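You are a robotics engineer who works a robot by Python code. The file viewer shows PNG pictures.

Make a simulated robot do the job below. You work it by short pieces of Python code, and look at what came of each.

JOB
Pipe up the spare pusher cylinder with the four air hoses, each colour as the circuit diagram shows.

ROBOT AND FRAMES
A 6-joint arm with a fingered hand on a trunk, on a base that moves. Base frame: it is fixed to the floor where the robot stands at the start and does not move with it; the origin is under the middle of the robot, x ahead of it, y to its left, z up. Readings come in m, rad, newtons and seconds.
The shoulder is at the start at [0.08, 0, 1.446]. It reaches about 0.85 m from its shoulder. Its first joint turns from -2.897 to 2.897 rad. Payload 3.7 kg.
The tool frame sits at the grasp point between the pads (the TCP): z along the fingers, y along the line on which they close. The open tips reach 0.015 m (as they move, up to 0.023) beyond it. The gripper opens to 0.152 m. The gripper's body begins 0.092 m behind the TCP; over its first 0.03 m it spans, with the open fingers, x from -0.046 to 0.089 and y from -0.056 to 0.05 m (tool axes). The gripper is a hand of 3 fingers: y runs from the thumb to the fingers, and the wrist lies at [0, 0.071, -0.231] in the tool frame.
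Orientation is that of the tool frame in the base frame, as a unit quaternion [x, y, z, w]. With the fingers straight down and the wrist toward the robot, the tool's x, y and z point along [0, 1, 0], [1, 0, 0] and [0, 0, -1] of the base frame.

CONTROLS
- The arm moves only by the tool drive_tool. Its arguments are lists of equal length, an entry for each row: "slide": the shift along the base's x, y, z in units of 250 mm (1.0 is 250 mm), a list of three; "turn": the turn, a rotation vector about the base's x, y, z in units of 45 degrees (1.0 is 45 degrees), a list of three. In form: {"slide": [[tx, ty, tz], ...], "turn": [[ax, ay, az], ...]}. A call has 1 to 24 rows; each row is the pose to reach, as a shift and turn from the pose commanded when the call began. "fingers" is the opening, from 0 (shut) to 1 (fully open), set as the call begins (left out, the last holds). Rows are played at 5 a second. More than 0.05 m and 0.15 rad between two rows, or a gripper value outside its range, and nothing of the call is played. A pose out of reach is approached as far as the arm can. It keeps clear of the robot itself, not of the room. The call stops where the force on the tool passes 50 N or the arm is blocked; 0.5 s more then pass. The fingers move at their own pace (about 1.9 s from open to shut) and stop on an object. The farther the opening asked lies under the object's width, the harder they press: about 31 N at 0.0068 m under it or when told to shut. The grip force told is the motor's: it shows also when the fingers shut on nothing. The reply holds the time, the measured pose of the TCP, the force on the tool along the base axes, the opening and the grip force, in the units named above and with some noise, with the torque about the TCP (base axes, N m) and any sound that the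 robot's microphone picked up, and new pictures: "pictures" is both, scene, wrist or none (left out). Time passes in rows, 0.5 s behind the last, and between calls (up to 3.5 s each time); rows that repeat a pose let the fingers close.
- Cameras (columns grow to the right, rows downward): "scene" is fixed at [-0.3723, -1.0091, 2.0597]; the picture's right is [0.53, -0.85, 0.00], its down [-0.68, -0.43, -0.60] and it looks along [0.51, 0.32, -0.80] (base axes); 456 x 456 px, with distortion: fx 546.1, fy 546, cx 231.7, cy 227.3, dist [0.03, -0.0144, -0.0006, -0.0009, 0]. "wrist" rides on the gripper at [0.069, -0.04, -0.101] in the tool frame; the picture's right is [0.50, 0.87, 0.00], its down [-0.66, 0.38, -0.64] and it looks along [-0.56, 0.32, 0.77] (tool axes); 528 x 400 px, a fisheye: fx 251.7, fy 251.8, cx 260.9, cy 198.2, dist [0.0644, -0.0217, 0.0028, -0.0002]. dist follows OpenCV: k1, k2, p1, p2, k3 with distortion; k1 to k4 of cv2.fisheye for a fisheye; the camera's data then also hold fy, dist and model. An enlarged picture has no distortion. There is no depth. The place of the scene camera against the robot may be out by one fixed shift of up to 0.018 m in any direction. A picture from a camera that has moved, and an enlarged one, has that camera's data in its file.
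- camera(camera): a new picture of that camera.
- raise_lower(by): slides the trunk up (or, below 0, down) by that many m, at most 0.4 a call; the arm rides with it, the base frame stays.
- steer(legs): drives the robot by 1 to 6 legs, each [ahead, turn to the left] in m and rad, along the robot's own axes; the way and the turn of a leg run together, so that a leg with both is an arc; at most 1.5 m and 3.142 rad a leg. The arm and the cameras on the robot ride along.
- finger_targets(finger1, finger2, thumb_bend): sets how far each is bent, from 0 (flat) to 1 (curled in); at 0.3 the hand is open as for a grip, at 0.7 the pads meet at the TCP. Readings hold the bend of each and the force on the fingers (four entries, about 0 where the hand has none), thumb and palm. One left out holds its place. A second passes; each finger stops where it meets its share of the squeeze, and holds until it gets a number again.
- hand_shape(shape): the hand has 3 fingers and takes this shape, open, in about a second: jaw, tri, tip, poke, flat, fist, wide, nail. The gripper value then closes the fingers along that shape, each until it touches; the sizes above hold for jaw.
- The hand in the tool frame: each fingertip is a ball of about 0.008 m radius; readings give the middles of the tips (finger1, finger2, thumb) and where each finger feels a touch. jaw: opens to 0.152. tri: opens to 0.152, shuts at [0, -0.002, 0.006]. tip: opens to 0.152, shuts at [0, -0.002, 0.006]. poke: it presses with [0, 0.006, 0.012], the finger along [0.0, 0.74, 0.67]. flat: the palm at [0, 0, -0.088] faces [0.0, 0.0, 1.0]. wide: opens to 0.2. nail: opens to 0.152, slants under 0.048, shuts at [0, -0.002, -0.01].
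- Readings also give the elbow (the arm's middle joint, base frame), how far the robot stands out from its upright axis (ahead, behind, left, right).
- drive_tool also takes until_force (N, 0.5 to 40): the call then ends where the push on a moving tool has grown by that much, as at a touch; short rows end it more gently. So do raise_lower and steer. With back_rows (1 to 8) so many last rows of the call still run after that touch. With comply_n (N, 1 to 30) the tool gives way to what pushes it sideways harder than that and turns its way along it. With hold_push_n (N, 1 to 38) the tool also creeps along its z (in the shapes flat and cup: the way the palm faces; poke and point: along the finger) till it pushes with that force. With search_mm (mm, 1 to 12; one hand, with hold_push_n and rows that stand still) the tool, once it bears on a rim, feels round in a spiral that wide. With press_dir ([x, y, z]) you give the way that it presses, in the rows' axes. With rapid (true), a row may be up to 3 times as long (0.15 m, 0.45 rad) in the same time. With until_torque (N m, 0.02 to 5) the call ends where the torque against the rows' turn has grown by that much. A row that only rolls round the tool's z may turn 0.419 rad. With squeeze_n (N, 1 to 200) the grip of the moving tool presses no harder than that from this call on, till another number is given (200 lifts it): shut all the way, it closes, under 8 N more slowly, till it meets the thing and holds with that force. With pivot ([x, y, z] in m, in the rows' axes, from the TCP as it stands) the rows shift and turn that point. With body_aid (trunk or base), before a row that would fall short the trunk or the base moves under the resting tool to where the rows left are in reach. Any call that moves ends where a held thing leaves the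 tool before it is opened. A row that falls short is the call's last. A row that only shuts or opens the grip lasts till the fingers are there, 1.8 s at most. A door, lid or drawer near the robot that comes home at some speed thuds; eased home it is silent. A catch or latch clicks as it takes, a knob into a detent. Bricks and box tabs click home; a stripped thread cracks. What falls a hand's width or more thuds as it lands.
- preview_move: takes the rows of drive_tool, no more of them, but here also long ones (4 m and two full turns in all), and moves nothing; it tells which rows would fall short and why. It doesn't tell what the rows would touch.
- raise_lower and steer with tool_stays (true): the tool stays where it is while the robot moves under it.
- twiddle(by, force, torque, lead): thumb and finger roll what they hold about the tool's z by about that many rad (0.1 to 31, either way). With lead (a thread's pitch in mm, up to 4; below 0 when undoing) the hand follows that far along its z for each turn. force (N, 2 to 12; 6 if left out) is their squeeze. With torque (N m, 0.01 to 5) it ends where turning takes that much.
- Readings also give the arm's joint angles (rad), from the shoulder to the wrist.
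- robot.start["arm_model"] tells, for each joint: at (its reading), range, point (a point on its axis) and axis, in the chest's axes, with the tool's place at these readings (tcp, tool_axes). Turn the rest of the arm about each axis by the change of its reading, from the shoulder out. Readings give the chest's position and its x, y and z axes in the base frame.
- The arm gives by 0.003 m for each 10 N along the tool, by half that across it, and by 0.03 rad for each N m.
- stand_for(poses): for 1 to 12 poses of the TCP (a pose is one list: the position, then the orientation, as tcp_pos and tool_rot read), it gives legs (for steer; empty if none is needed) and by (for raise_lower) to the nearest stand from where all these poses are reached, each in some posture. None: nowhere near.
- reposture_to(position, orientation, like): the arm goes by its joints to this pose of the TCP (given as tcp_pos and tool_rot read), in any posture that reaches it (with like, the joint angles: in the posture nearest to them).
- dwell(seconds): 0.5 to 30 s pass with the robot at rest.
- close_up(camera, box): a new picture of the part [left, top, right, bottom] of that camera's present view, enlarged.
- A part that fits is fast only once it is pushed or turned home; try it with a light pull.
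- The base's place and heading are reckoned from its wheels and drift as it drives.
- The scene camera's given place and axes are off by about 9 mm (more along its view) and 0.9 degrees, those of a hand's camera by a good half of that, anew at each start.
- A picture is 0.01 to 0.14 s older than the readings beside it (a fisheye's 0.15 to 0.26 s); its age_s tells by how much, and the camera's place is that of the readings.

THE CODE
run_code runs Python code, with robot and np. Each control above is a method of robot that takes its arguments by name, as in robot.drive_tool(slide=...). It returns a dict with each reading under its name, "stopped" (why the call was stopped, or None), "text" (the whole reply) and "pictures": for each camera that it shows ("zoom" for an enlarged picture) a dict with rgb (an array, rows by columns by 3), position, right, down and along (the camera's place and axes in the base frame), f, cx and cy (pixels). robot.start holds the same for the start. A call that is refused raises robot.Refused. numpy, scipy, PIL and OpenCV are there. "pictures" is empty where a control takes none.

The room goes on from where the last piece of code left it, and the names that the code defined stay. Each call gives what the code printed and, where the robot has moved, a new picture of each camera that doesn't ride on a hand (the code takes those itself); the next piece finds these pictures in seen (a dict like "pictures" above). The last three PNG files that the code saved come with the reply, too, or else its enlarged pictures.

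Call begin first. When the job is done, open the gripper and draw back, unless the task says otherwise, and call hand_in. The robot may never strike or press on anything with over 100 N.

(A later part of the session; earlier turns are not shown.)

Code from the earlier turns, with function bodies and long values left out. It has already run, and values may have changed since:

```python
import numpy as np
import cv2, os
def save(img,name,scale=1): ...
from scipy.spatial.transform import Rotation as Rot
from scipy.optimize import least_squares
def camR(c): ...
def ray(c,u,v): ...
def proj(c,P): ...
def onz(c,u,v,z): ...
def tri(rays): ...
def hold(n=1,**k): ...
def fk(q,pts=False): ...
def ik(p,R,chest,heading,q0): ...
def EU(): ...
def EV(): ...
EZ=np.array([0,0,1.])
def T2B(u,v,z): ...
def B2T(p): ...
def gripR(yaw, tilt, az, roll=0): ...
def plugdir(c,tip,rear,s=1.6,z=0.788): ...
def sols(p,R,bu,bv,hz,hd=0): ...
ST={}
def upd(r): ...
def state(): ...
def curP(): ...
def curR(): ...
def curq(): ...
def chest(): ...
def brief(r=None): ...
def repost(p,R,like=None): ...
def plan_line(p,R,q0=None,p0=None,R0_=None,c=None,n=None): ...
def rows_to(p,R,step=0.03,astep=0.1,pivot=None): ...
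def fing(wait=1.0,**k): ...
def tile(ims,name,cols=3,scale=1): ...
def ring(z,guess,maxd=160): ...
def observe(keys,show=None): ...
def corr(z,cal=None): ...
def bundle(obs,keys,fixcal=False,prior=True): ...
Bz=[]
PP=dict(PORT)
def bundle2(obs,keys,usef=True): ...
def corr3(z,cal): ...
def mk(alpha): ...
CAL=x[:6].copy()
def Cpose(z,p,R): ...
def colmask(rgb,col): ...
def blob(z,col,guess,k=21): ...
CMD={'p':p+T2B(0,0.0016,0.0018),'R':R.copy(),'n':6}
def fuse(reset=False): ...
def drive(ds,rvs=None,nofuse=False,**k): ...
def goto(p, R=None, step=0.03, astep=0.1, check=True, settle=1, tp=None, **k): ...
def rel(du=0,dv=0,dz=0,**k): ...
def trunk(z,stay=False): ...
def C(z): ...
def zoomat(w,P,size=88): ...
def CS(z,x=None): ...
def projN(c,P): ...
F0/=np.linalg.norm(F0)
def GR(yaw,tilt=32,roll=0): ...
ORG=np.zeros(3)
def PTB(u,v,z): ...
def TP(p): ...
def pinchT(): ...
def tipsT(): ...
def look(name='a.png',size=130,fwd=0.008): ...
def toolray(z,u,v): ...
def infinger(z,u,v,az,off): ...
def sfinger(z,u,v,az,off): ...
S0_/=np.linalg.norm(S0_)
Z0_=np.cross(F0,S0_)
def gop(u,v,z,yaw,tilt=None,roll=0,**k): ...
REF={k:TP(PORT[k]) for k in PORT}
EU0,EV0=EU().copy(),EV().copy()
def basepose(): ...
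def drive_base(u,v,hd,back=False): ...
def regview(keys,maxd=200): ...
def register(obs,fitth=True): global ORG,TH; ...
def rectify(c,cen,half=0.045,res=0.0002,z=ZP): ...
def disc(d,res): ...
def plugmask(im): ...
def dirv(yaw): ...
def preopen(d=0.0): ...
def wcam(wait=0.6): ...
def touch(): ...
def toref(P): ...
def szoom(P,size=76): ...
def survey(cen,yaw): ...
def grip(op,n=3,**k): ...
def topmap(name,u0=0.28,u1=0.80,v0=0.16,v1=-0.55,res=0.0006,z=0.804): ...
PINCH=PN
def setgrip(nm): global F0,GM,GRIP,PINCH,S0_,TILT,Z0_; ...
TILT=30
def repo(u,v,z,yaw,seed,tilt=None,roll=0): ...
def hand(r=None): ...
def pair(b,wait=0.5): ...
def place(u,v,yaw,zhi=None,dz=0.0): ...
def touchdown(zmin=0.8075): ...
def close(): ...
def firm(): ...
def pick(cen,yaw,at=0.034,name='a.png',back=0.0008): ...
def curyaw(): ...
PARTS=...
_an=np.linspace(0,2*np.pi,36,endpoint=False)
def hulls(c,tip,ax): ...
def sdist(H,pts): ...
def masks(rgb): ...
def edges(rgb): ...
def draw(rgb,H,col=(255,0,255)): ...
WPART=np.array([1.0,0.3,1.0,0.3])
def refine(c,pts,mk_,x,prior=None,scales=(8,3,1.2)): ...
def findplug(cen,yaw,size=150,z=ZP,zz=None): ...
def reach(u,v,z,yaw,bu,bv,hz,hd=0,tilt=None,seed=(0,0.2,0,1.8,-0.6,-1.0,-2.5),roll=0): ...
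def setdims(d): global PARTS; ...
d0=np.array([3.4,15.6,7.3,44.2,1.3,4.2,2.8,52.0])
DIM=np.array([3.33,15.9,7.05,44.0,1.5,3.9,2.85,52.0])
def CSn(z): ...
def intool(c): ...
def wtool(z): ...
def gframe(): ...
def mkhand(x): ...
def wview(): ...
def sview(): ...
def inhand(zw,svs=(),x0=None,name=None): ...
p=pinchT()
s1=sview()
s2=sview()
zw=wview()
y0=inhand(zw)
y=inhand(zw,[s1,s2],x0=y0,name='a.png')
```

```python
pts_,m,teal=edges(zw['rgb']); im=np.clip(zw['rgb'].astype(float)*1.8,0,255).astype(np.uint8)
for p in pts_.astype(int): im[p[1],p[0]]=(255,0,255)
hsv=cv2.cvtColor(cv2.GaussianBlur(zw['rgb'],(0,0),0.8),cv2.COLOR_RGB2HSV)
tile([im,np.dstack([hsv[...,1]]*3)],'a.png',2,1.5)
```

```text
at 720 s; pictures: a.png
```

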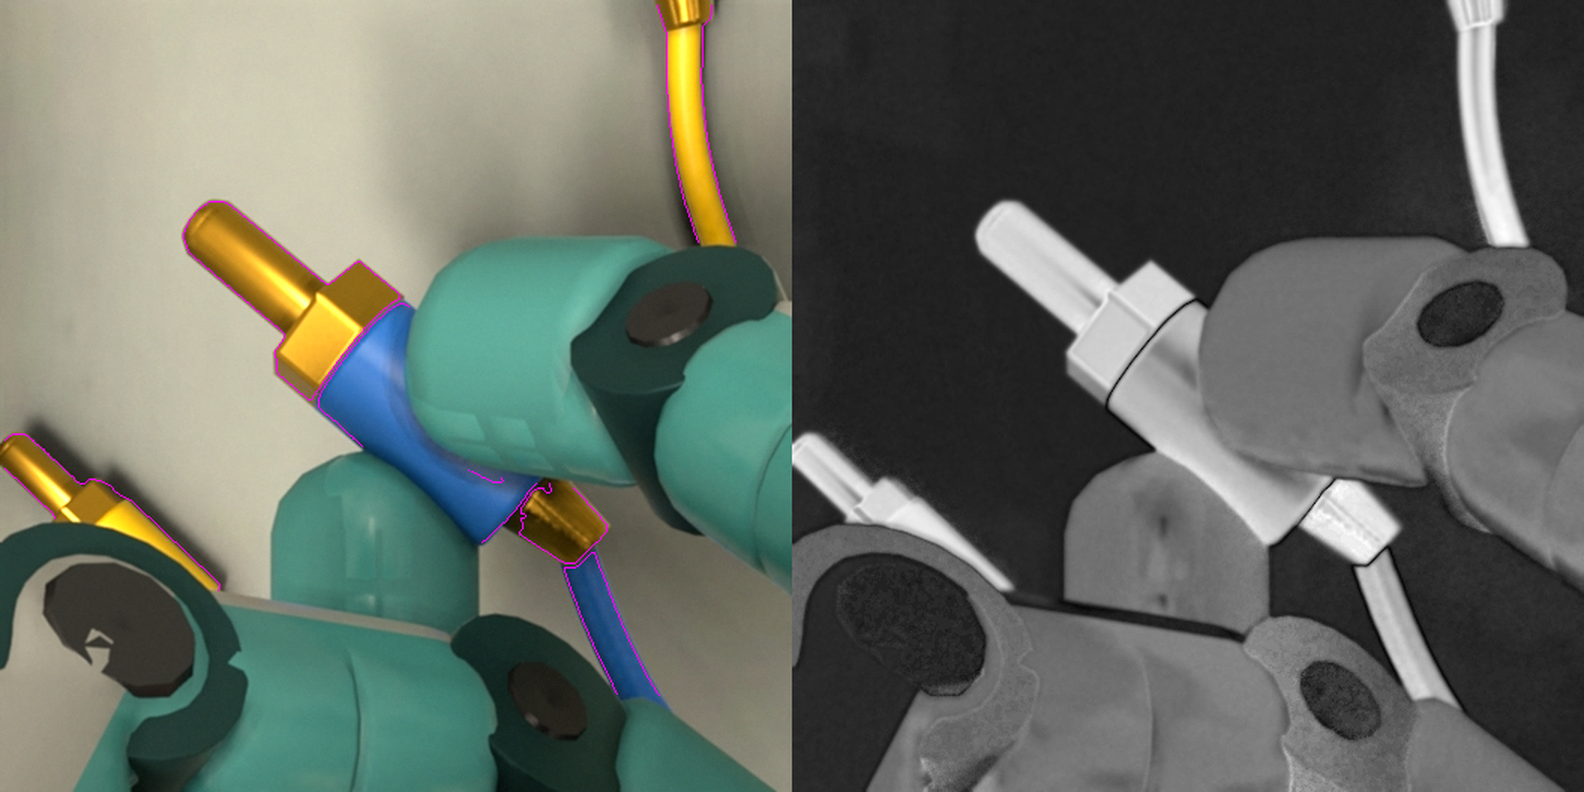

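```python
def masks(rgb):
    b=cv2.GaussianBlur(rgb,(0,0),0.8); hsv=cv2.cvtColor(b,cv2.COLOR_RGB2HSV).astype(int); H,S,V=hsv[...,0],hsv[...,1],hsv[...,2]
    teal=((H>73)&(H<97)&(S>50)&(V>12)); m=((S>120)&(V>11)&~teal).astype(np.uint8)
    m=cv2.morphologyEx(m,cv2.MORPH_OPEN,np.ones((3,3),np.uint8))
    m=cv2.morphologyEx(m,cv2.MORPH_CLOSE,cv2.getStructuringElement(cv2.MORPH_ELLIPSE,(5,5)))
    cs,_=cv2.findContours(m,cv2.RETR_CCOMP,cv2.CHAIN_APPROX_NONE)
    for c in cs:
        if cv2.contourArea(c)<500: cv2.drawContours(m,[c],0,1,-1)
    teal=cv2.morphologyEx(teal.astype(np.uint8),cv2.MORPH_OPEN,np.ones((5,5),np.uint8))
    return m,teal
RHEX=0.0075
def hulls(c,tip,ax,roll=None,ref=np.array([0.3,0.2,0.93]),rh=None):
    e1=np.cross(ax,ref); e1/=np.linalg.norm(e1); e2=np.cross(ax,e1); circ=np.cos(_an)[:,None]*e1+np.sin(_an)[:,None]*e2; out=[]
    Ri=np.linalg.inv(camR(c))
    for j,part in enumerate(PARTS):
        if j==1 and roll is not None:
            a=np.radians(roll)+np.arange(6)*np.pi/3; hx=(np.cos(a)[:,None]*e1+np.sin(a)[:,None]*e2)*(rh or RHEX); P=np.vstack([tip-ax*s+hx for s,r in part])
        else: P=np.vstack([tip-ax*s+r*circ for s,r in part])
        p=(P-c['position'])@Ri.T; xy=np.c_[c['cx']+c['f']*p[:,0]/p[:,2],c['cy']+c['f']*p[:,1]/p[:,2]]
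        idx=cv2.convexHull(xy.astype(np.float32),returnPoints=False)[:,0]; out.append(xy[idx])
    return out
def inhand(zw,svs=(),x0=None,name=None):
    fw,rt,up=gframe(); t=np.array(ST['fingertips']); mid=(t[0]+t[1])/2
    views=[(wtool(zw),edges(zw['rgb'])[0])]+[(c,edges(c['rgb'])[0]) for c in svs]
    def cam(i,y):
        c=views[i][0]
        if i==0: return c
        c=dict(c); c['position']=c['position']+(c['right']*y[7+2*i]+c['down']*y[8+2*i])/1000; return c
    def H(i,y,hexa=True):
        d=DIM.copy(); 
        if i==0: d[0]+=y[5]; d[2]+=y[6]
        setdims(d); return hulls(cam(i,y),*mkhand(y),y[7] if hexa else None,up,RHEX+y[8]/1000)
    def prior(y):
        tip,ax=mkhand(y); e=tip+ax*((mid-tip)@ax)-mid
        return np.r_[e@rt/0.0008,e@up/0.002,y[3]/6,y[4]/10,y[5]/0.15,y[6]/0.15,y[8]/0.3,y[9:]/2.5]*4
    def best_of(cands,i,w,hexa=False):
        sc=[np.exp(-(sdist(H(i,yy,hexa),views[i][1])[0]/w)**2).sum() for yy in cands]; return cands[int(np.argmax(sc))]
    def mod(y,**k):
        y=y.copy()
        for a,b in k.items(): y[int(a[1:])]=b
        return y
    m=(mid-PINCH)*1000
    y=np.r_[[33,m@rt,m@up,0,0] if x0 is None else x0[:5],0,0,0,0,np.zeros(2*len(svs))]
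    if x0 is None:
        y=best_of([mod(y,i0=f,i4=pit,i2=m@up+dz+f*np.tan(np.radians(pit))) for f in range(24,46,2) for pit in range(-21,22,3) for dz in (-2,0,2)],0,6)
    y=best_of([mod(y,i0=y[0]+f,i2=y[2]+dz) for f in np.arange(-4,4.1,0.5) for dz in np.arange(-2,2.1,0.5)],0,3)
    for i in range(1,len(views)):
        y=best_of([mod(y,**{f'i{7+2*i}':a,f'i{8+2*i}':b}) for a in np.arange(-6,6.1,1) for b in np.arange(-6,6.1,1)],i,3)
    for it,sc in enumerate((6,3,2,1.2)):
        hexa=it>0
        if it==1: y=best_of([mod(y,i7=a) for a in range(0,60,4)],0,2,True)
        Q_=[]
        for i in range(len(views)):
            d,pi=sdist(H(i,y,hexa),views[i][1]); k=np.abs(d)<sc*3; Q_.append((views[i][1][k],np.array([1,0.7 if hexa else 0.3,1,0.6])[pi[k]]))
        def res(y):
            out=[]
            for i,(q,w) in enumerate(Q_):
                r=sdist(H(i,y,hexa),q)[0]+0.5; out.append(np.sign(r)*sc*np.sqrt(np.log1p((r/sc)**2))*w)
            return np.r_[np.concatenate(out),prior(y),(y[7]-y7)*1e-2]
        y7=y[7]; y=least_squares(res,y,method='lm').x
    ims=[draw(np.clip(views[i][0]['rgb']*1.4,0,255).astype(np.uint8),H(i,y)) for i in range(len(views))]; setdims(DIM)
    print('in hand: tip fwd %.1f right %.1f up %.1f  yaw(right) %.1f pitch(up) %.1f'%tuple(y[:5]),y[5:].round(2),[len(q[0]) for q in Q_])
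    if name: tile(ims,name,3,1.1)
    return y
y0=inhand(zw,name='b.png'); y=inhand(zw,[s1,s2],x0=y0,name='a.png')
```

```text
in hand: tip fwd 37.1 right -1.5 up -6.5  yaw(right) -1.0 pitch(up) -0.7 [-0.05 -0.14  9.04 -0.08] [428]
in hand: tip fwd 37.0 right -1.3 up -6.1  yaw(right) -1.0 pitch(up) -0.5 [-0.06 -0.14  8.33 -0.1   2.29  1.82  2.21  1.28] [427, 271, 230]
at 720 s; pictures: b.png, a.png
```

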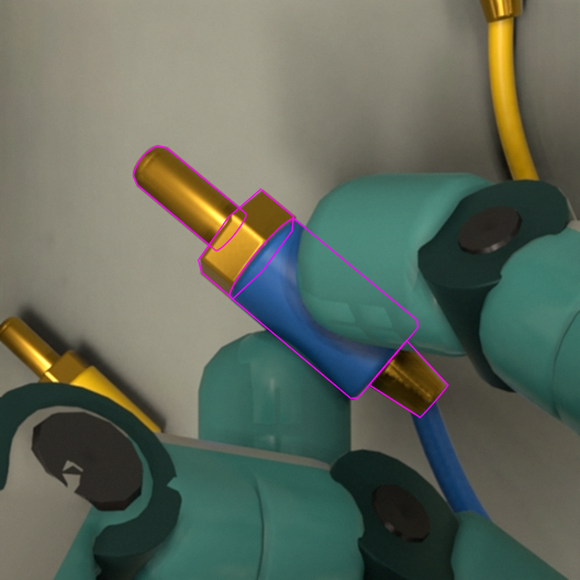

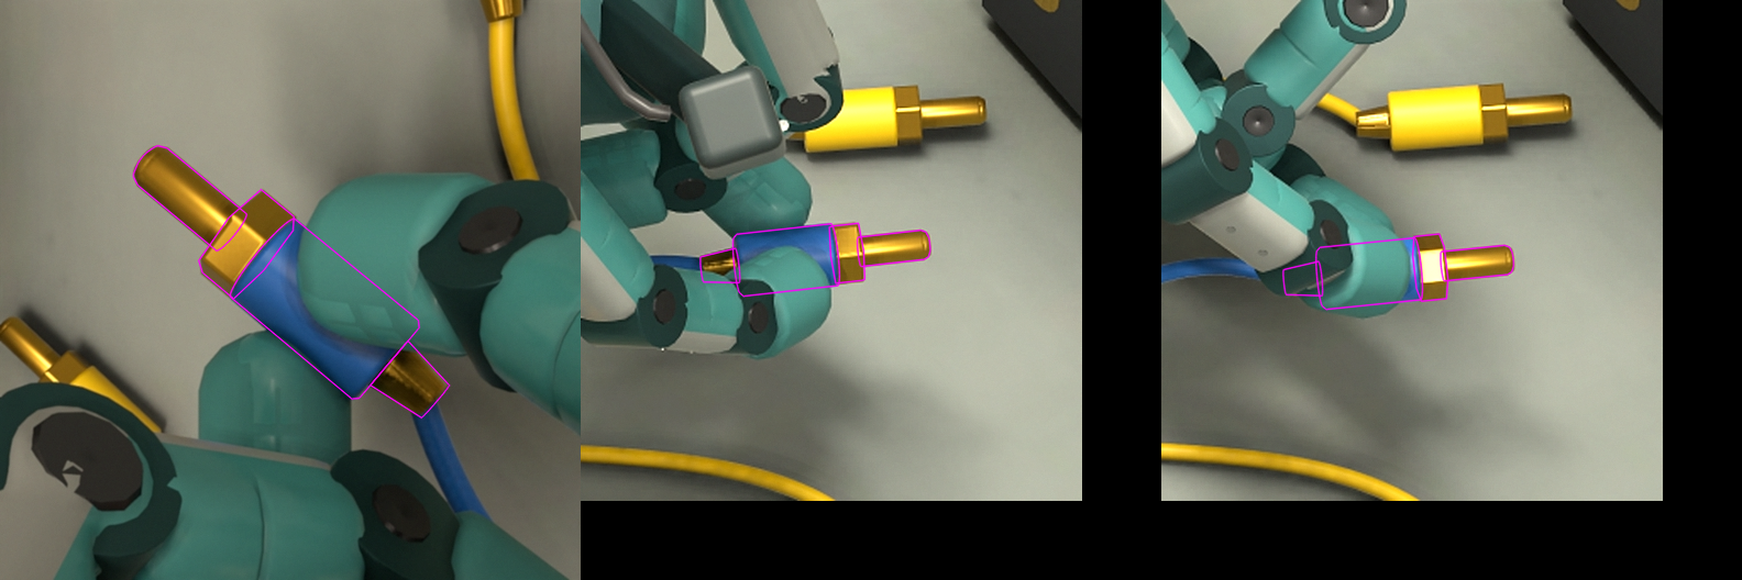

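```python
HP={}
def sethand(y): HP['tip'],HP['ax']=mkhand(y); HP['y']=y
def Rins(roll=0):
    R=GR(0,TILT,roll); a=R@HP['ax']; c=np.cross(a,EU()); return Rot.from_rotvec(c/max(np.linalg.norm(c),1e-9)*np.arcsin(np.linalg.norm(c))).as_matrix()@R
def tipT(): return TP(CMD['p']+CMD['R']@HP['tip'])
def tipto(P,roll=0,**k): return goto(PTB(*P),Rins(roll),tp=HP['tip'],**k)
def ringfit(z,guess):
    # fit a circle in the face plane to the outer edge of the brass ring: returns centre in table frame
    c=C(z); b=ring(c,PTB(*guess),120)
    if b is None: return None,None,None
    pts=b[2]; D=np.array([ray(c,*p)[1] for p in pts]); o=c['position']
    u0=guess[0]; oT=TP(o); DT=np.array([B2T(d) for d in D]); X=oT+DT*((u0-oT[0])/DT[:,0])[:,None]
    s=least_squares(lambda x:(np.hypot(X[:,1]-x[0],X[:,2]-x[1])-x[2])*1000,[guess[1],guess[2],0.0096],loss='soft_l1',f_scale=0.1); v,zc_,r=s.x
    P=np.array([u0,v,zc_]); return oT,P,r
def portlook(key,name='a.png'):
    w=wcam(); z=zoomat(w,PTB(*REF[key]),100); oT,P,r=ringfit(z,REF[key]); im=np.clip(z['rgb']*1.6,0,255).astype(np.uint8)
    if P is None: print('no ring'); save(im,name); return None
    byz=oT+(P-oT)*(REF[key][2]-oT[2])/(P[2]-oT[2]); bys=oT+(P-oT)*0.00955/r
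    print('port by plane',(P-REF[key])*1000,'r %.2f'%(r*1000),'| by height',(byz-REF[key])*1000,'| by size',(bys-REF[key])*1000)
    save(draw(im,hulls(C(z),CMD['p']+CMD['R']@HP['tip'],CMD['R']@HP['ax'])),name,1.5)
    return byz,bys,P
sethand(y)
tipto(REF['OUT']+[-0.04,0,0.01],step=0.01); tipto(REF['OUT']+[-0.02,0,0],step=0.005); brief(); hand(); e1=portlook('OUT','b.png')
tipto(REF['OUT']+[-0.012,0,0],step=0.004); e2=portlook('OUT')
```

```text
t 722.8 tcpT [ 0.6817 -0.2192  0.8547] F [0.03, -0.01, -0.16] q [-0.278, 0.304, 0.0, 1.527, -0.483, -0.679, -2.642] stop None chestz 1.2994
   >> touch: [[0.0055, 0.0066, 0.0079], [-0.0067, 0.0081, 0.009], -]
bend [0.68, 0.66, 1.0] ff [9.8, 9.9] 0.1 f1 [ 2.2 10.2  0. ] f2 [  0.7 -12.1   0.5] F [ 0.   0.  -0.2] touch: [[0.0055, 0.0066, 0.0079], [-0.0067, 0.0081, 0.009], -]
port by plane [ 0.     -0.7092  1.5343] r 9.58 | by height [0.7817 0.1331 0.    ] | by size [-0.2153 -0.9412  1.957 ]
port by plane [ 0.     -1.3124  1.8913] r 9.58 | by height [ 0.852  -0.2826  0.    ] | by size [-0.16   -1.5058  2.2465]
at 725 s; pictures: scene, b.png, a.png
```

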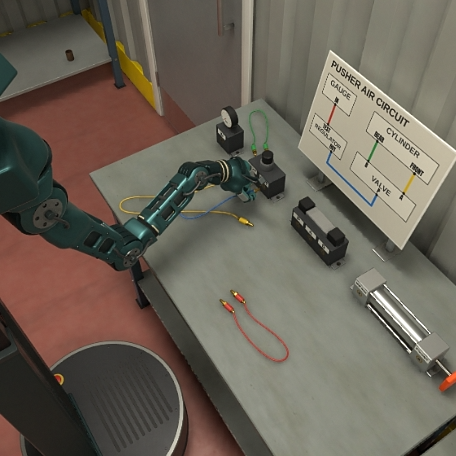

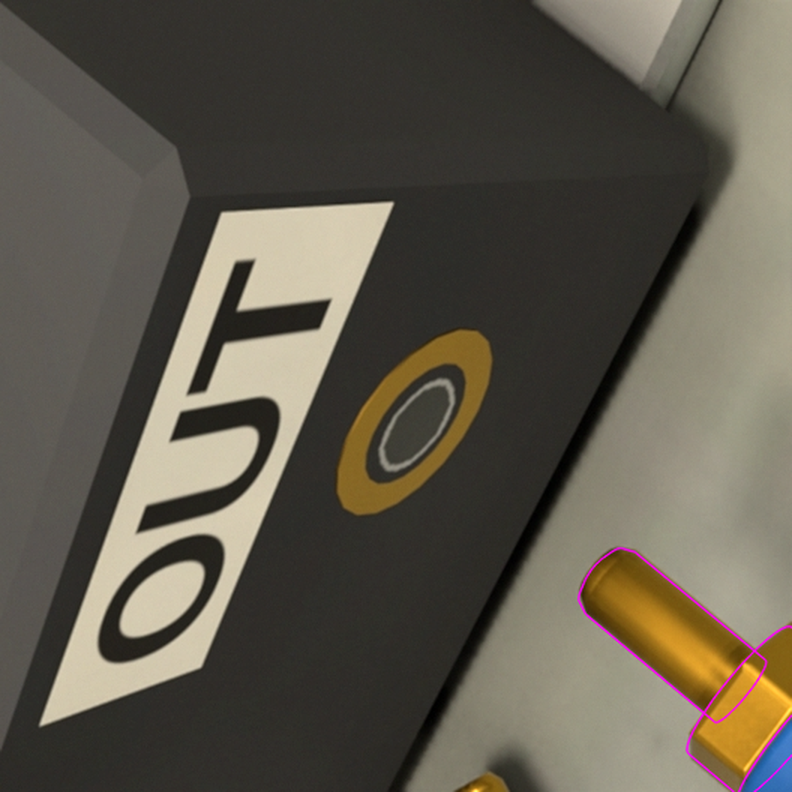

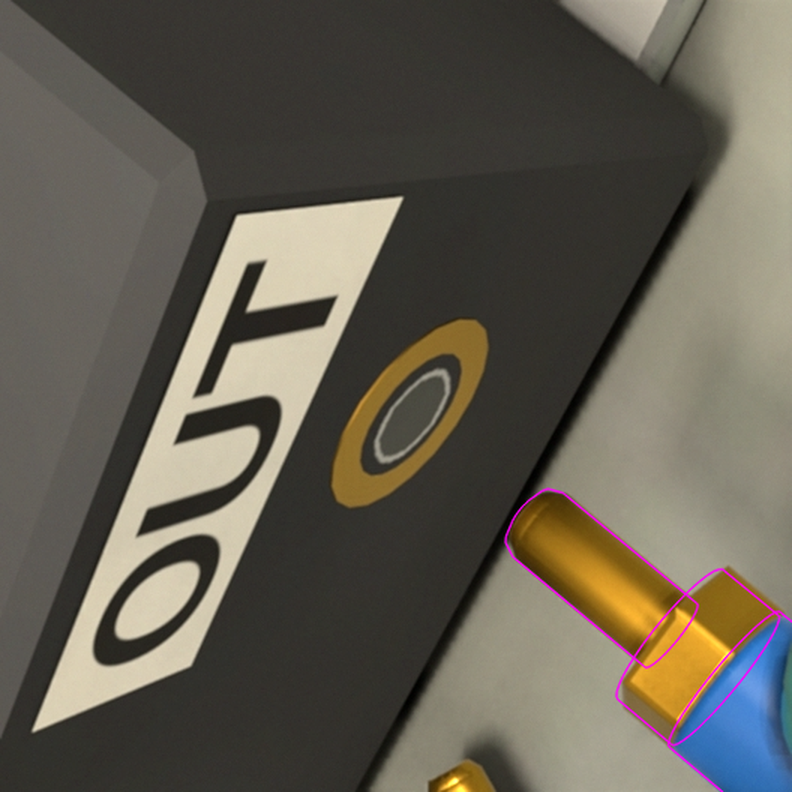

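```python
tgt=REF['OUT']+np.array([0.5,-0.7,0.9])/1000
def push(d,lim,step=0.001):
    n=int(np.ceil(abs(d)/step)); r=drive([EU()*d*(i+1)/n for i in range(n)],nofuse=True,until_force=lim); state()
    print('tip-tgt',((tipT()-tgt)*1000).round(1),'read',((TP(curP()+curR()@HP['tip'])-tgt)*1000).round(1),r['stopped']); 
    for l in r['text'].split('\n'):
        if 'sound' in l or 'click' in l or 'heard' in l: print('  SOUND',l)
    hand(); return r
tipto(tgt+[-0.004,0,0],step=0.003); state()
r=push(0.012,4)
look('a.png',130)
```

```text
tip-tgt [ 7.8  0.1 -0.3] read [ 7.  -0.3  0.5] None
bend [0.68, 0.66, 1.0] ff [9.5, 10.6] 0.1 f1 [ 2.2 10.2  0. ] f2 [  0.7 -12.1   0.5] F [-3.4  0.7 -0.1] touch: [[0.0047, 0.008, 0.0081], [-0.0068, 0.0077, 0.0085], -]
at 730 s; pictures: scene, a.png
```

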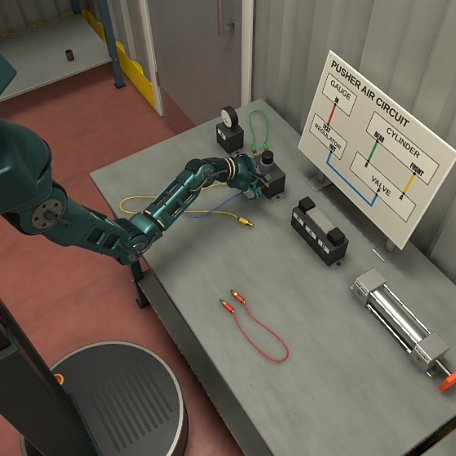

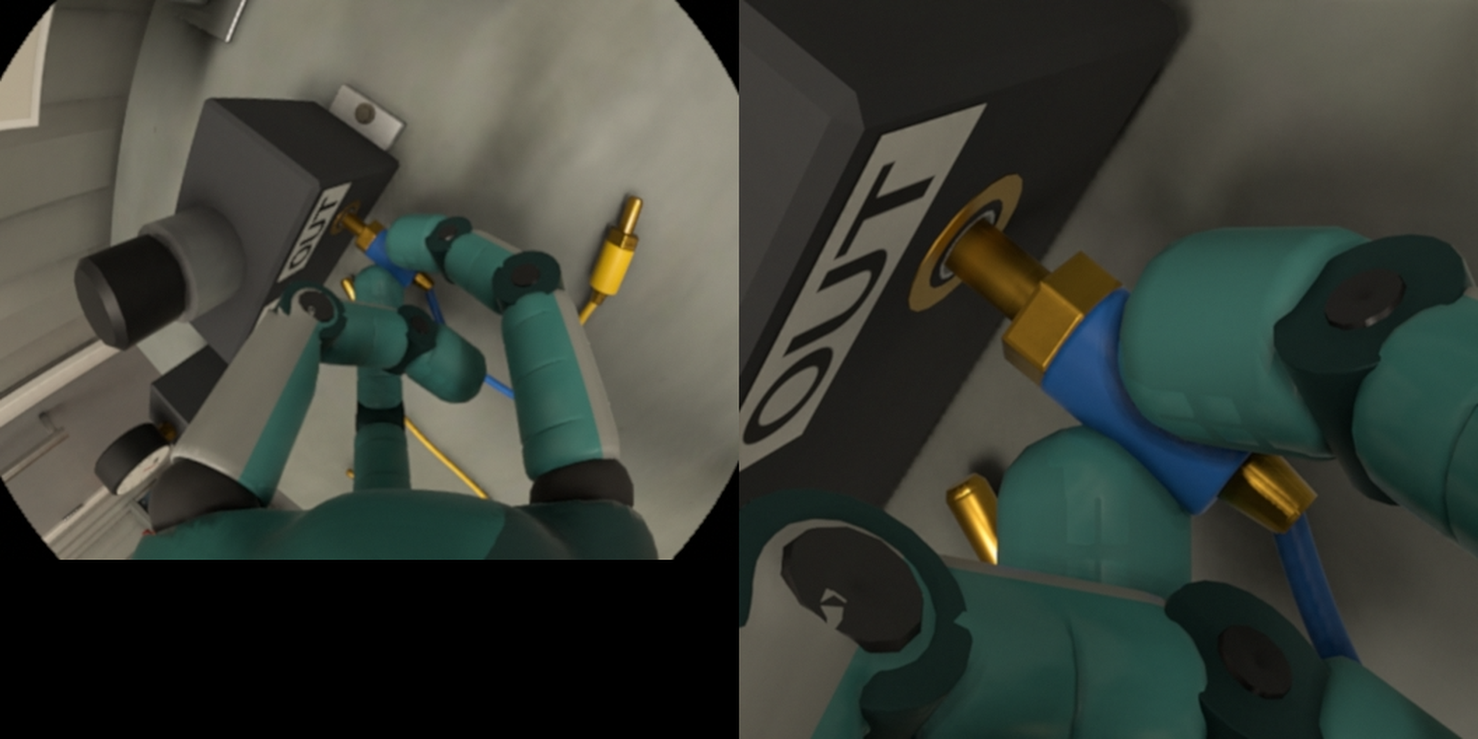

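```python
ims=[]
for i in range(3):
    r=push(0.004,8); ims.append(look('a.png',130)['rgb'])
    if r['stopped'] or B2T(np.array(ST['mean force']))[0]<-13: break
tile(ims,'a.png',3); print(r['text'])
```

```text
tip-tgt [11.8  0.1 -0.3] read [10.7 -0.4  0.3] None
bend [0.68, 0.66, 1.0] ff [9.3, 10.6] 0.0 f1 [ 2.2 10.2  0. ] f2 [  0.7 -12.1   0.5] F [-4.   0.9 -0.2] touch: [[0.0047, 0.0079, 0.0075], [-0.0073, 0.0081, 0.0087], -]
tip-tgt [15.8  0.1 -0.3] read [12.3  0.7  0.5] None
bend [0.69, 0.66, 1.0] ff [9.7, 10.2] 0.1 f1 [ 2.2 10.2  0. ] f2 [  0.7 -12.1   0.5] F [-8.   0.4  0.2] touch: [[0.0053, 0.0083, 0.0083], [-0.0066, 0.0081, 0.0094], -]
tip-tgt [19.8  0.1 -0.3] read [14.9  1.7 -0.3] None
bend [0.68, 0.67, 1.0] ff [10.8, 10.3] 0.0 f1 [ 2.2 10.2  0. ] f2 [  0.7 -12.1   0.5] F [-10.9   0.2   0.8] touch: [[0.0049, 0.008, 0.0113], [-0.0071, 0.0082, 0.0087], -]
time: 736.4
tcp_pos: [0.5823, -0.471, 0.8557]
tool_rot: [-0.533, 0.805, -0.216, 0.145]
ft_force: [-10.4, 4.5, 1.3]
ft_torque: [0.07, 0.14, 0.0]
opening: 0.0381
gripper_force: 11.0
shape: fingers
bend: [0.68, 0.67, 1.0]
finger forces: [10.8, 10.5, 0.0, 0.1, 0.0, 0.0]
fingertips: [[0.0102, 0.0058, 0.006], [-0.0121, 0.0073, 0.0065], [-0.0004, 0.0293, -0.0414]]
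touch: [[0.0047, 0.0075, 0.0096], [-0.0067, 0.0089, 0.0089], -]
joint angles: [-0.25, 0.414, 0.0, 1.356, -0.482, -0.616, -2.634]
elbow: [0.1574, -0.3785, 0.9999]
joints allow a turn about the tool's z of: [5.934, -0.175]
trunk travel left (down, up): [-0.66, 0.18]
robot x, y, heading: [-0.0835, -0.329, -0.362]
stands out: [0.691, 0.268, 0.304, 0.304]
chest position: [-0.0875, -0.3257, 1.2988]
chest axes: [[0.9352, -0.3542, 0.002], [0.3542, 0.9352, -0.0002], [-0.0018, 0.0008, 1.0]]
at 737 s; pictures: scene, a.png
```

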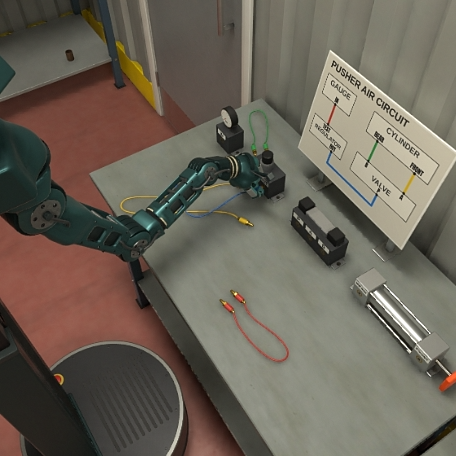

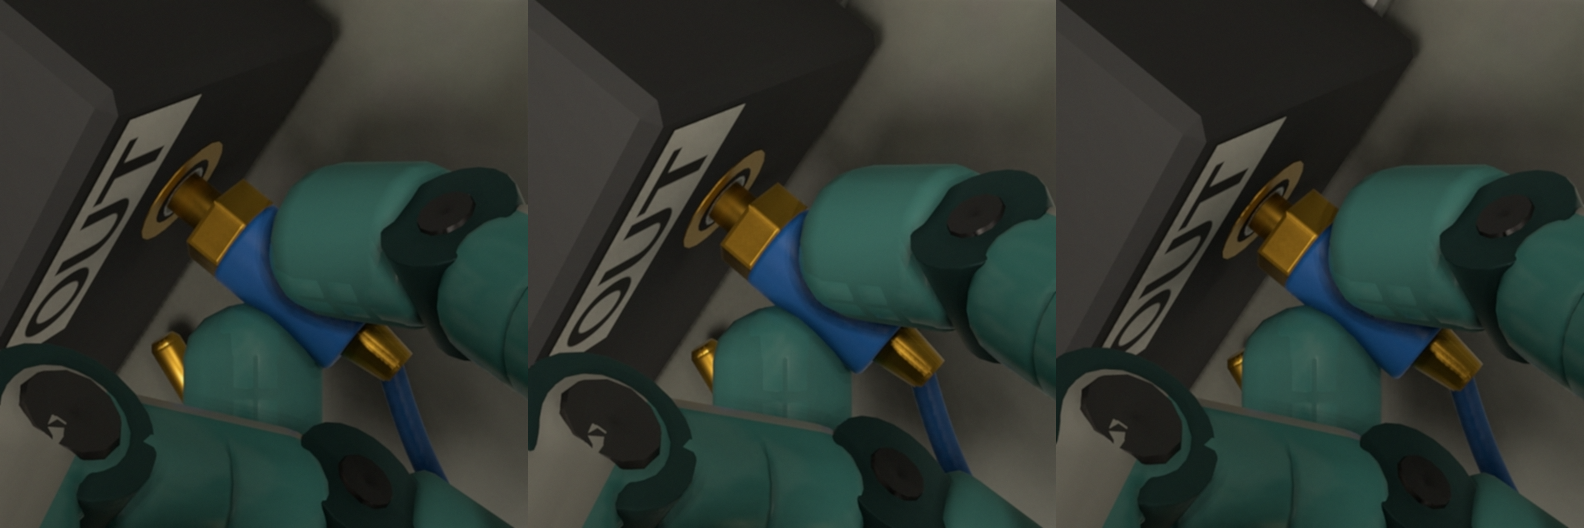

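```python
drive([[0,0,0]],nofuse=True,squeeze_n=90); pair(0.80,0.5); hand()
ims=[look('a.png',130)['rgb']]
for i in range(2):
    r=push(0.004,8); ims.append(look('a.png',130)['rgb'])
    if r['stopped'] or B2T(np.array(ST['mean force']))[0]<-20: break
tile(ims,'a.png',3); print(r['text'][-300:])
```

```text
bend [0.69, 0.67, 1.0] ff [11.9, 11.1] 0.1 f1 [ 2.6  9.7 -0.7] f2 [  1.2 -11.9  -0.3] F [-10.    0.5   0.1] touch: [[0.0056, 0.0082, 0.0108], [-0.0065, 0.0084, 0.0075], -]
tip-tgt [23.8  0.1 -0.3] read [17.9  0.8 -1.3] None
bend [0.69, 0.68, 1.0] ff [12.3, 12.3] 0.1 f1 [ 2.6  9.7 -0.7] f2 [  1.  -10.6  -0.1] F [-13.    0.4   0.4] touch: [[0.0057, 0.008, 0.0122], [-0.0073, 0.0079, 0.0093], -]
tip-tgt [27.8  0.1 -0.3] read [24.4  1.1 -1. ] None
bend [0.69, 0.68, 1.0] ff [10.2, 12.8] 0.1 f1 [ 2.6  9.7 -0.7] f2 [  1.  -11.6  -0.6] F [-8.6  1.6  1.1] touch: [[0.0065, 0.0097, 0.0131], [-0.0075, 0.0092, 0.0118], -]
ut the tool's z of: [5.934, -0.175]
trunk travel left (down, up): [-0.66, 0.18]
robot x, y, heading: [-0.0834, -0.329, -0.362]
stands out: [0.698, 0.268, 0.304, 0.304]
chest position: [-0.087, -0.3258, 1.2988]
chest axes: [[0.9352, -0.3542, 0.0016], [0.3542, 0.9352, -0.0002], [-0.0014, 0.0008, 1.0]]
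at 745 s; pictures: scene, a.png
```

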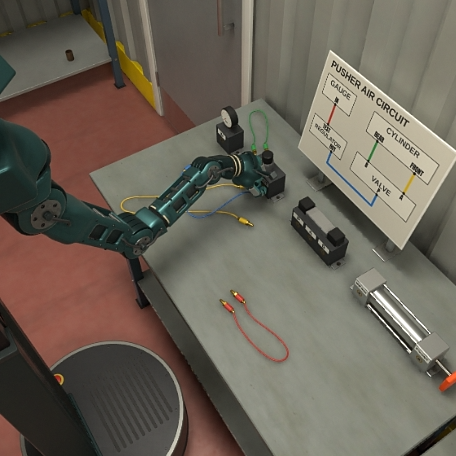

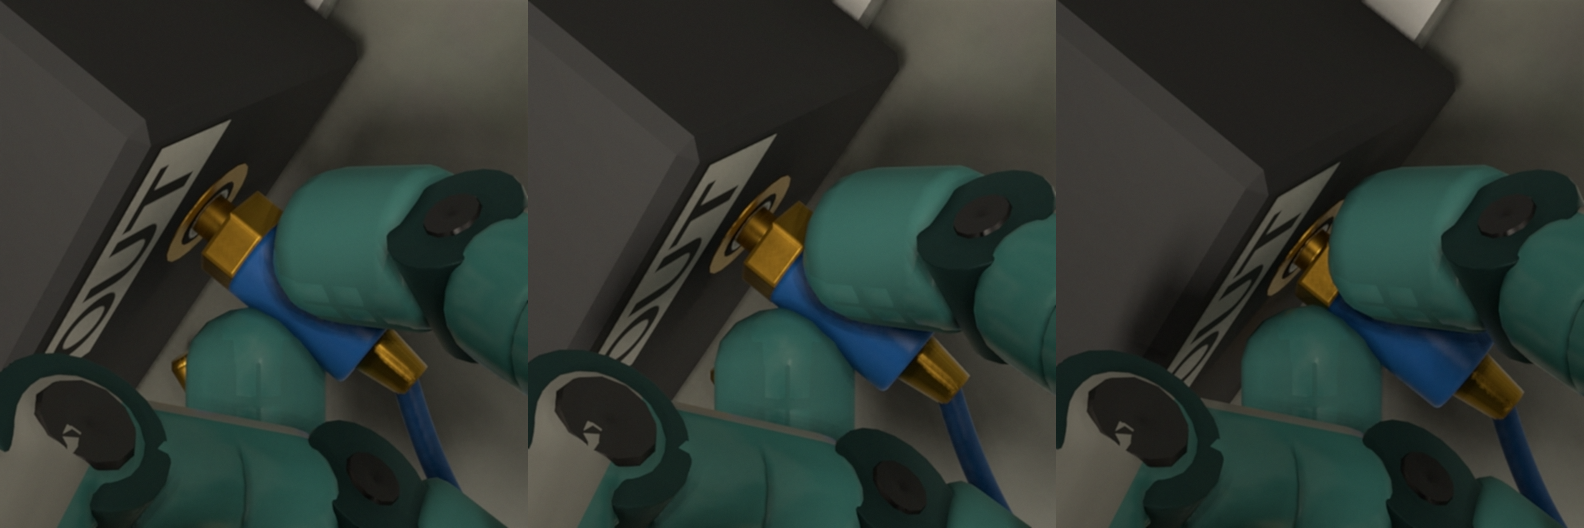

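```python
rel(du=-0.0035,nofuse=True,step=0.001); state(); hand()
drive([[0,0,0]],nofuse=True,squeeze_n=30); pair(0.62,1.0); hand()
def onaxis(key,s,dz=0.0,**k):
    # pinch point on the port's axis, s in front of the face
    return goto(PTB(*(PC[key]+[-s,0,dz])),GR(0,TILT),tp=PINCH,**k)
PC={'OUT':tgt.copy()}
onaxis('OUT',0.045,0.003,step=0.004); brief()
def gapfit(key,name='a.png'):
    w=wcam(); z=zoomat(w,PTB(*(PC[key]+[-0.016,0,0])),130); c=C(z); pts_,m,teal=edges(z['rgb'])
    P=PTB(*PC[key]); a=proj(c,P); b=proj(c,PTB(*(PC[key]+[-0.03,0,0]))); d=(b-a)/np.linalg.norm(b-a)
    k=(pts_-a)@d>0.3*np.linalg.norm(b-a); pts_=pts_[k]
    def mk_(x):
        ax=T2B(1,np.tan(np.radians(x[3])),np.tan(np.radians(x[4]))); ax/=np.linalg.norm(ax); return P+T2B(0,x[1],x[2])/1000+ax*(0.016-x[0]/1000),ax
    cands=[np.array([g,dv,0,0,0.]) for g in np.arange(-2,12,0.5) for dv in (-1,0,1)]
    x=cands[int(np.argmax([np.exp(-(sdist(hulls(c,*mk_(x)),pts_)[0]/3)**2).sum() for x in cands]))]
    x,n=refine(c,pts_,mk_,x,prior=lambda y:np.r_[y[1:3]/0.5,y[3:]/1.5]*4,scales=(4,2,1.2))
    print('gap %.1f mm'%x[0],x[1:].round(1),n); im=np.clip(z['rgb']*1.5,0,255).astype(np.uint8); tile([im,draw(im,hulls(c,*mk_(x))[1:])],name,2,1.4); return x
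x=gapfit('OUT')
```

```text
bend [0.69, 0.68, 1.0] ff [11.2, 13.3] 0.1 f1 [ 2.6  9.7 -0.7] f2 [  1.  -11.6  -0.6] F [-3.4  1.3 -0.1] touch: [[0.0051, 0.0094, 0.013], [-0.0069, 0.0085, 0.0122], -]
bend [0.62, 0.62, 1.0] ff [0.1, 0.0] 0.1 f1 [-4.1 20.8  0.5] f2 [ -3.6 -21.    0.1] F [ 0.  -0.2 -0.4] None
t 751.6 tcpT [ 0.693  -0.2185  0.8523] F [-0.05, -0.15, -0.36] q [-0.26, 0.337, 0.0, 1.473, -0.447, -0.649, -2.679] stop None chestz 1.2992
gap 1.4 mm [ 0.4 -0.2  0.3  1.8] 289
at 752 s; pictures: scene, a.png
```

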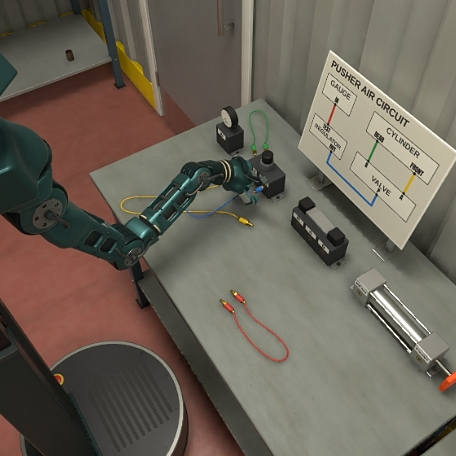

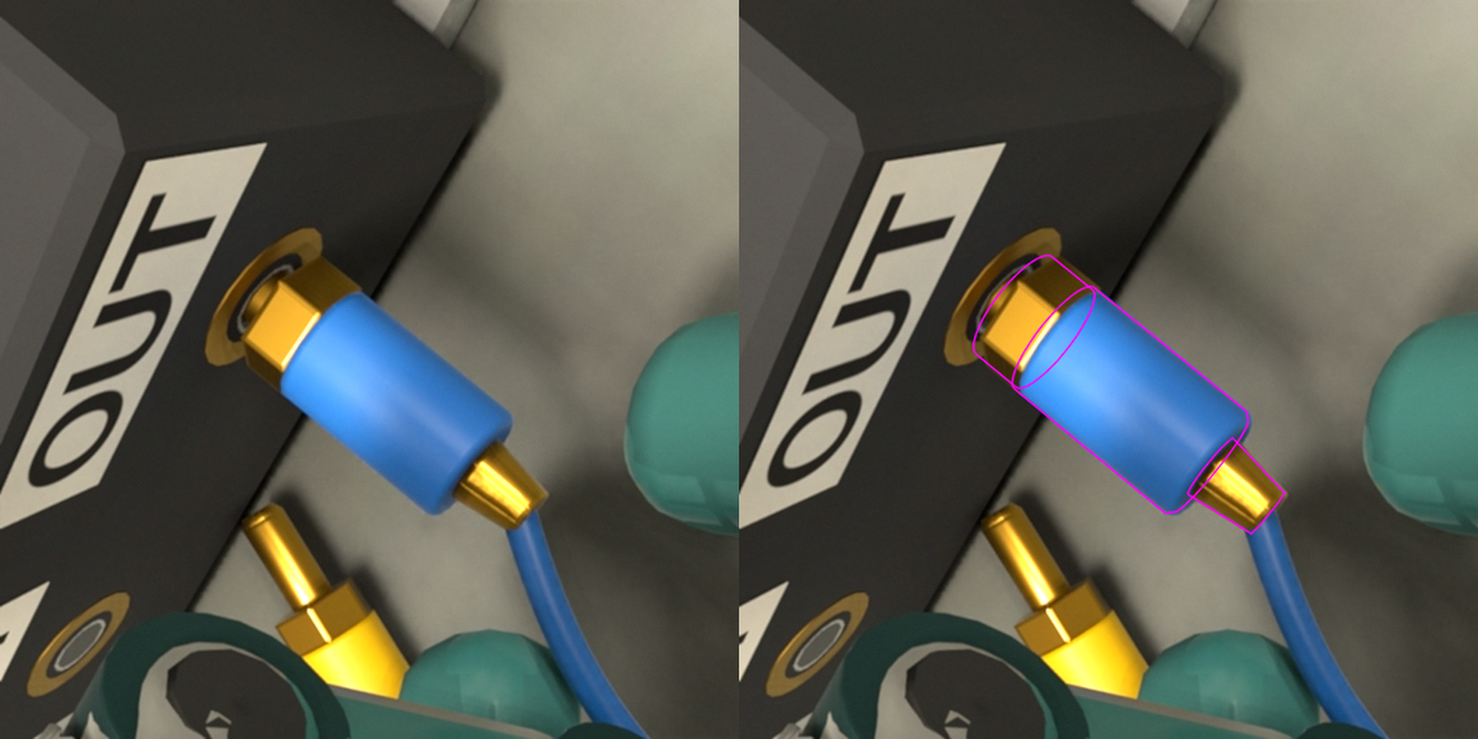

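```python
KNOWN=('time','tcp_pos','tool_rot','ft_force','mean force','ft_torque','opening','gripper_force','shape','bend','finger forces','fingertips','joint angles','elbow','trunk travel left (down, up)','robot x, y, heading','stands out','chest position','chest axes',"joints allow a turn about the tool's z of",'touch')
def upd(r):
    if 'tcp_pos' in r:
        ST.update({k:v for k,v in r.items() if k!='pictures'})
        for l in r['text'].split('\n'):
            if l.split(':')[0] not in KNOWN and not l.startswith('stopped'): print('   >>>',l)
    return r
def push(d,lim,step=0.001):
    n=int(np.ceil(abs(d)/step)); r=drive([EU()*d*(i+1)/n for i in range(n)],nofuse=True,until_force=lim); state()
    print('pinch read',((TP(curP()+curR()@PINCH)-tgt)*1000).round(1),(r['stopped'] or '')[:60]); hand(); return r
def Fu(): return B2T(np.array(ST['mean force']))[0]
onaxis('OUT',0.040,0.0,step=0.003); pair(0.66); hand(); pair(0.70); hand()
ims=[look('a.png',130)['rgb']]
for i in range(5):
    r=push(0.003,8); ims.append(look('a.png',130)['rgb'])
    if r['stopped'] or Fu()<-19: break
tile(ims,'a.png',3)
```

```text
bend [0.66, 0.66, 0.99] ff [0.1, 0.0] 0.0 f1 [ 0.5 13.8  0.2] f2 [  0.3 -13.8   0.1] F [-0.2  0.1  0. ] None
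bend [0.69, 0.69, 1.0] ff [8.9, 6.8] 0.1 f1 [2.8 9.2 1.1] f2 [ 3.6 -9.2  1.7] F [-3.1  1.   0.2] touch: [[0.0032, 0.0049, 0.0079], [-0.0031, 0.0051, 0.0078], -]
pinch read [-41.2  -0.6  -0.7] 
bend [0.69, 0.69, 1.0] ff [9.1, 7.5] 0.0 f1 [2.8 9.2 1.1] f2 [ 3.6 -9.2  1.7] F [-7.9  1.  -0.1] touch: [[0.0033, 0.0056, 0.0076], [-0.0031, 0.0049, 0.008], -]
pinch read [-38.4  -0.3  -1.9] 
bend [0.69, 0.69, 1.0] ff [9.5, 8.2] 0.0 f1 [2.8 9.2 1.1] f2 [ 3.6 -9.2  1.7] F [-11.9   0.9   0.7] touch: [[0.004, 0.0051, 0.0075], [-0.0024, 0.0032, 0.0083], -]
   >>> heard: snap
pinch read [-37.2   1.3  -0.5] 
bend [0.68, 0.69, 1.0] ff [9.1, 8.8] 0.0 f1 [2.8 9.2 1.1] f2 [ 3.2 -7.6  0.4] F [-13.5   1.8   0.1] touch: [[0.004, 0.0045, 0.0082], [-0.0029, 0.004, 0.008], -]
pinch read [-35.4   0.6  -0.6] 
bend [0.68, 0.68, 1.0] ff [10.5, 10.5] 0.0 f1 [2.8 9.2 1.1] f2 [ 2.1 -9.6  1.1] F [-15.8   0.6   0.7] touch: [[0.0046, 0.0024, 0.0085], [-0.0058, 0.0031, 0.0087], -]
pinch read [-34.9   0.9  -0. ] 
bend [0.68, 0.68, 1.0] ff [9.7, 16.8] 0.0 f1 [3.3 9.9 1. ] f2 [ 2.7 -9.   2.2] F [-22.9   2.1   3.8] touch: [[0.0062, 0.003, 0.0091], [-0.0046, 0.0019, 0.0093], -]
at 768 s; pictures: scene, a.png
```

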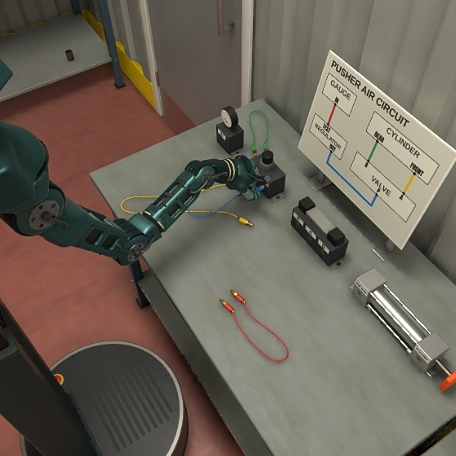

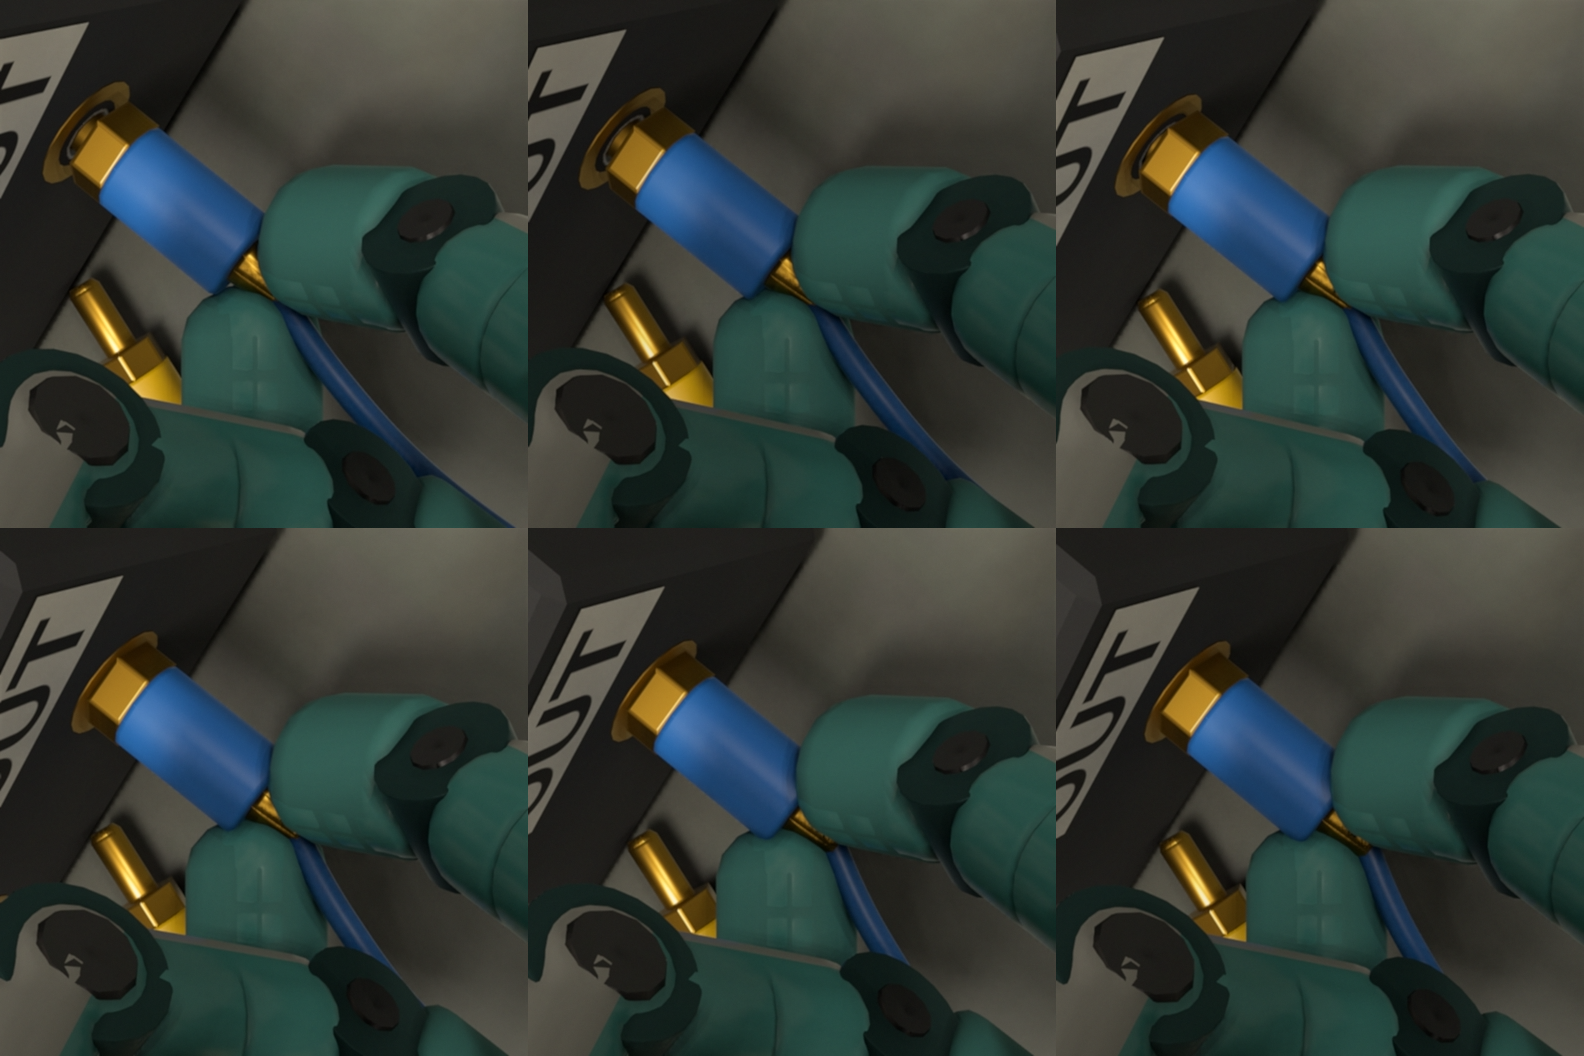

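```python
rel(du=-0.011,nofuse=True,step=0.001); state(); hand()
for i in range(4):
    if Fu()>4.5: break
    rel(du=-0.002,nofuse=True,step=0.001); state(); hand()
look('b.png',130)
pair(0.62,1.0); hand()
onaxis('OUT',0.048,0.006,step=0.003); x=gapfit('OUT')
```

```text
bend [0.68, 0.68, 1.0] ff [7.0, 9.9] 0.0 f1 [2.6 9.  0.1] f2 [ 2.7 -9.   2.2] F [-2.2  1.6  0.5] touch: [[0.0033, 0.0041, 0.0086], [-0.005, 0.0028, 0.0097], -]
bend [0.68, 0.68, 1.0] ff [7.4, 9.8] 0.0 f1 [2.6 9.  0.1] f2 [ 2.7 -9.   2.2] F [1.1 1.5 1.5] touch: [[0.0035, 0.0053, 0.0093], [-0.0042, 0.0038, 0.0102], -]
bend [0.69, 0.68, 1.0] ff [6.8, 9.4] 0.1 f1 [2.6 9.  0.1] f2 [ 2.7 -9.   2.2] F [4.6 1.8 0.5] touch: [[0.0033, 0.0051, 0.0083], [-0.0034, 0.0043, 0.0099], -]
bend [0.62, 0.62, 1.0] ff [0.1, 0.1] 0.1 f1 [-3.9 19.8  0.9] f2 [ -4.4 -19.9   0.8] F [-0.2 -0.   0. ] None
gap -0.9 mm [0.5 0.  0.3 1.5] 265
at 778 s; pictures: scene, b.png, a.png
```

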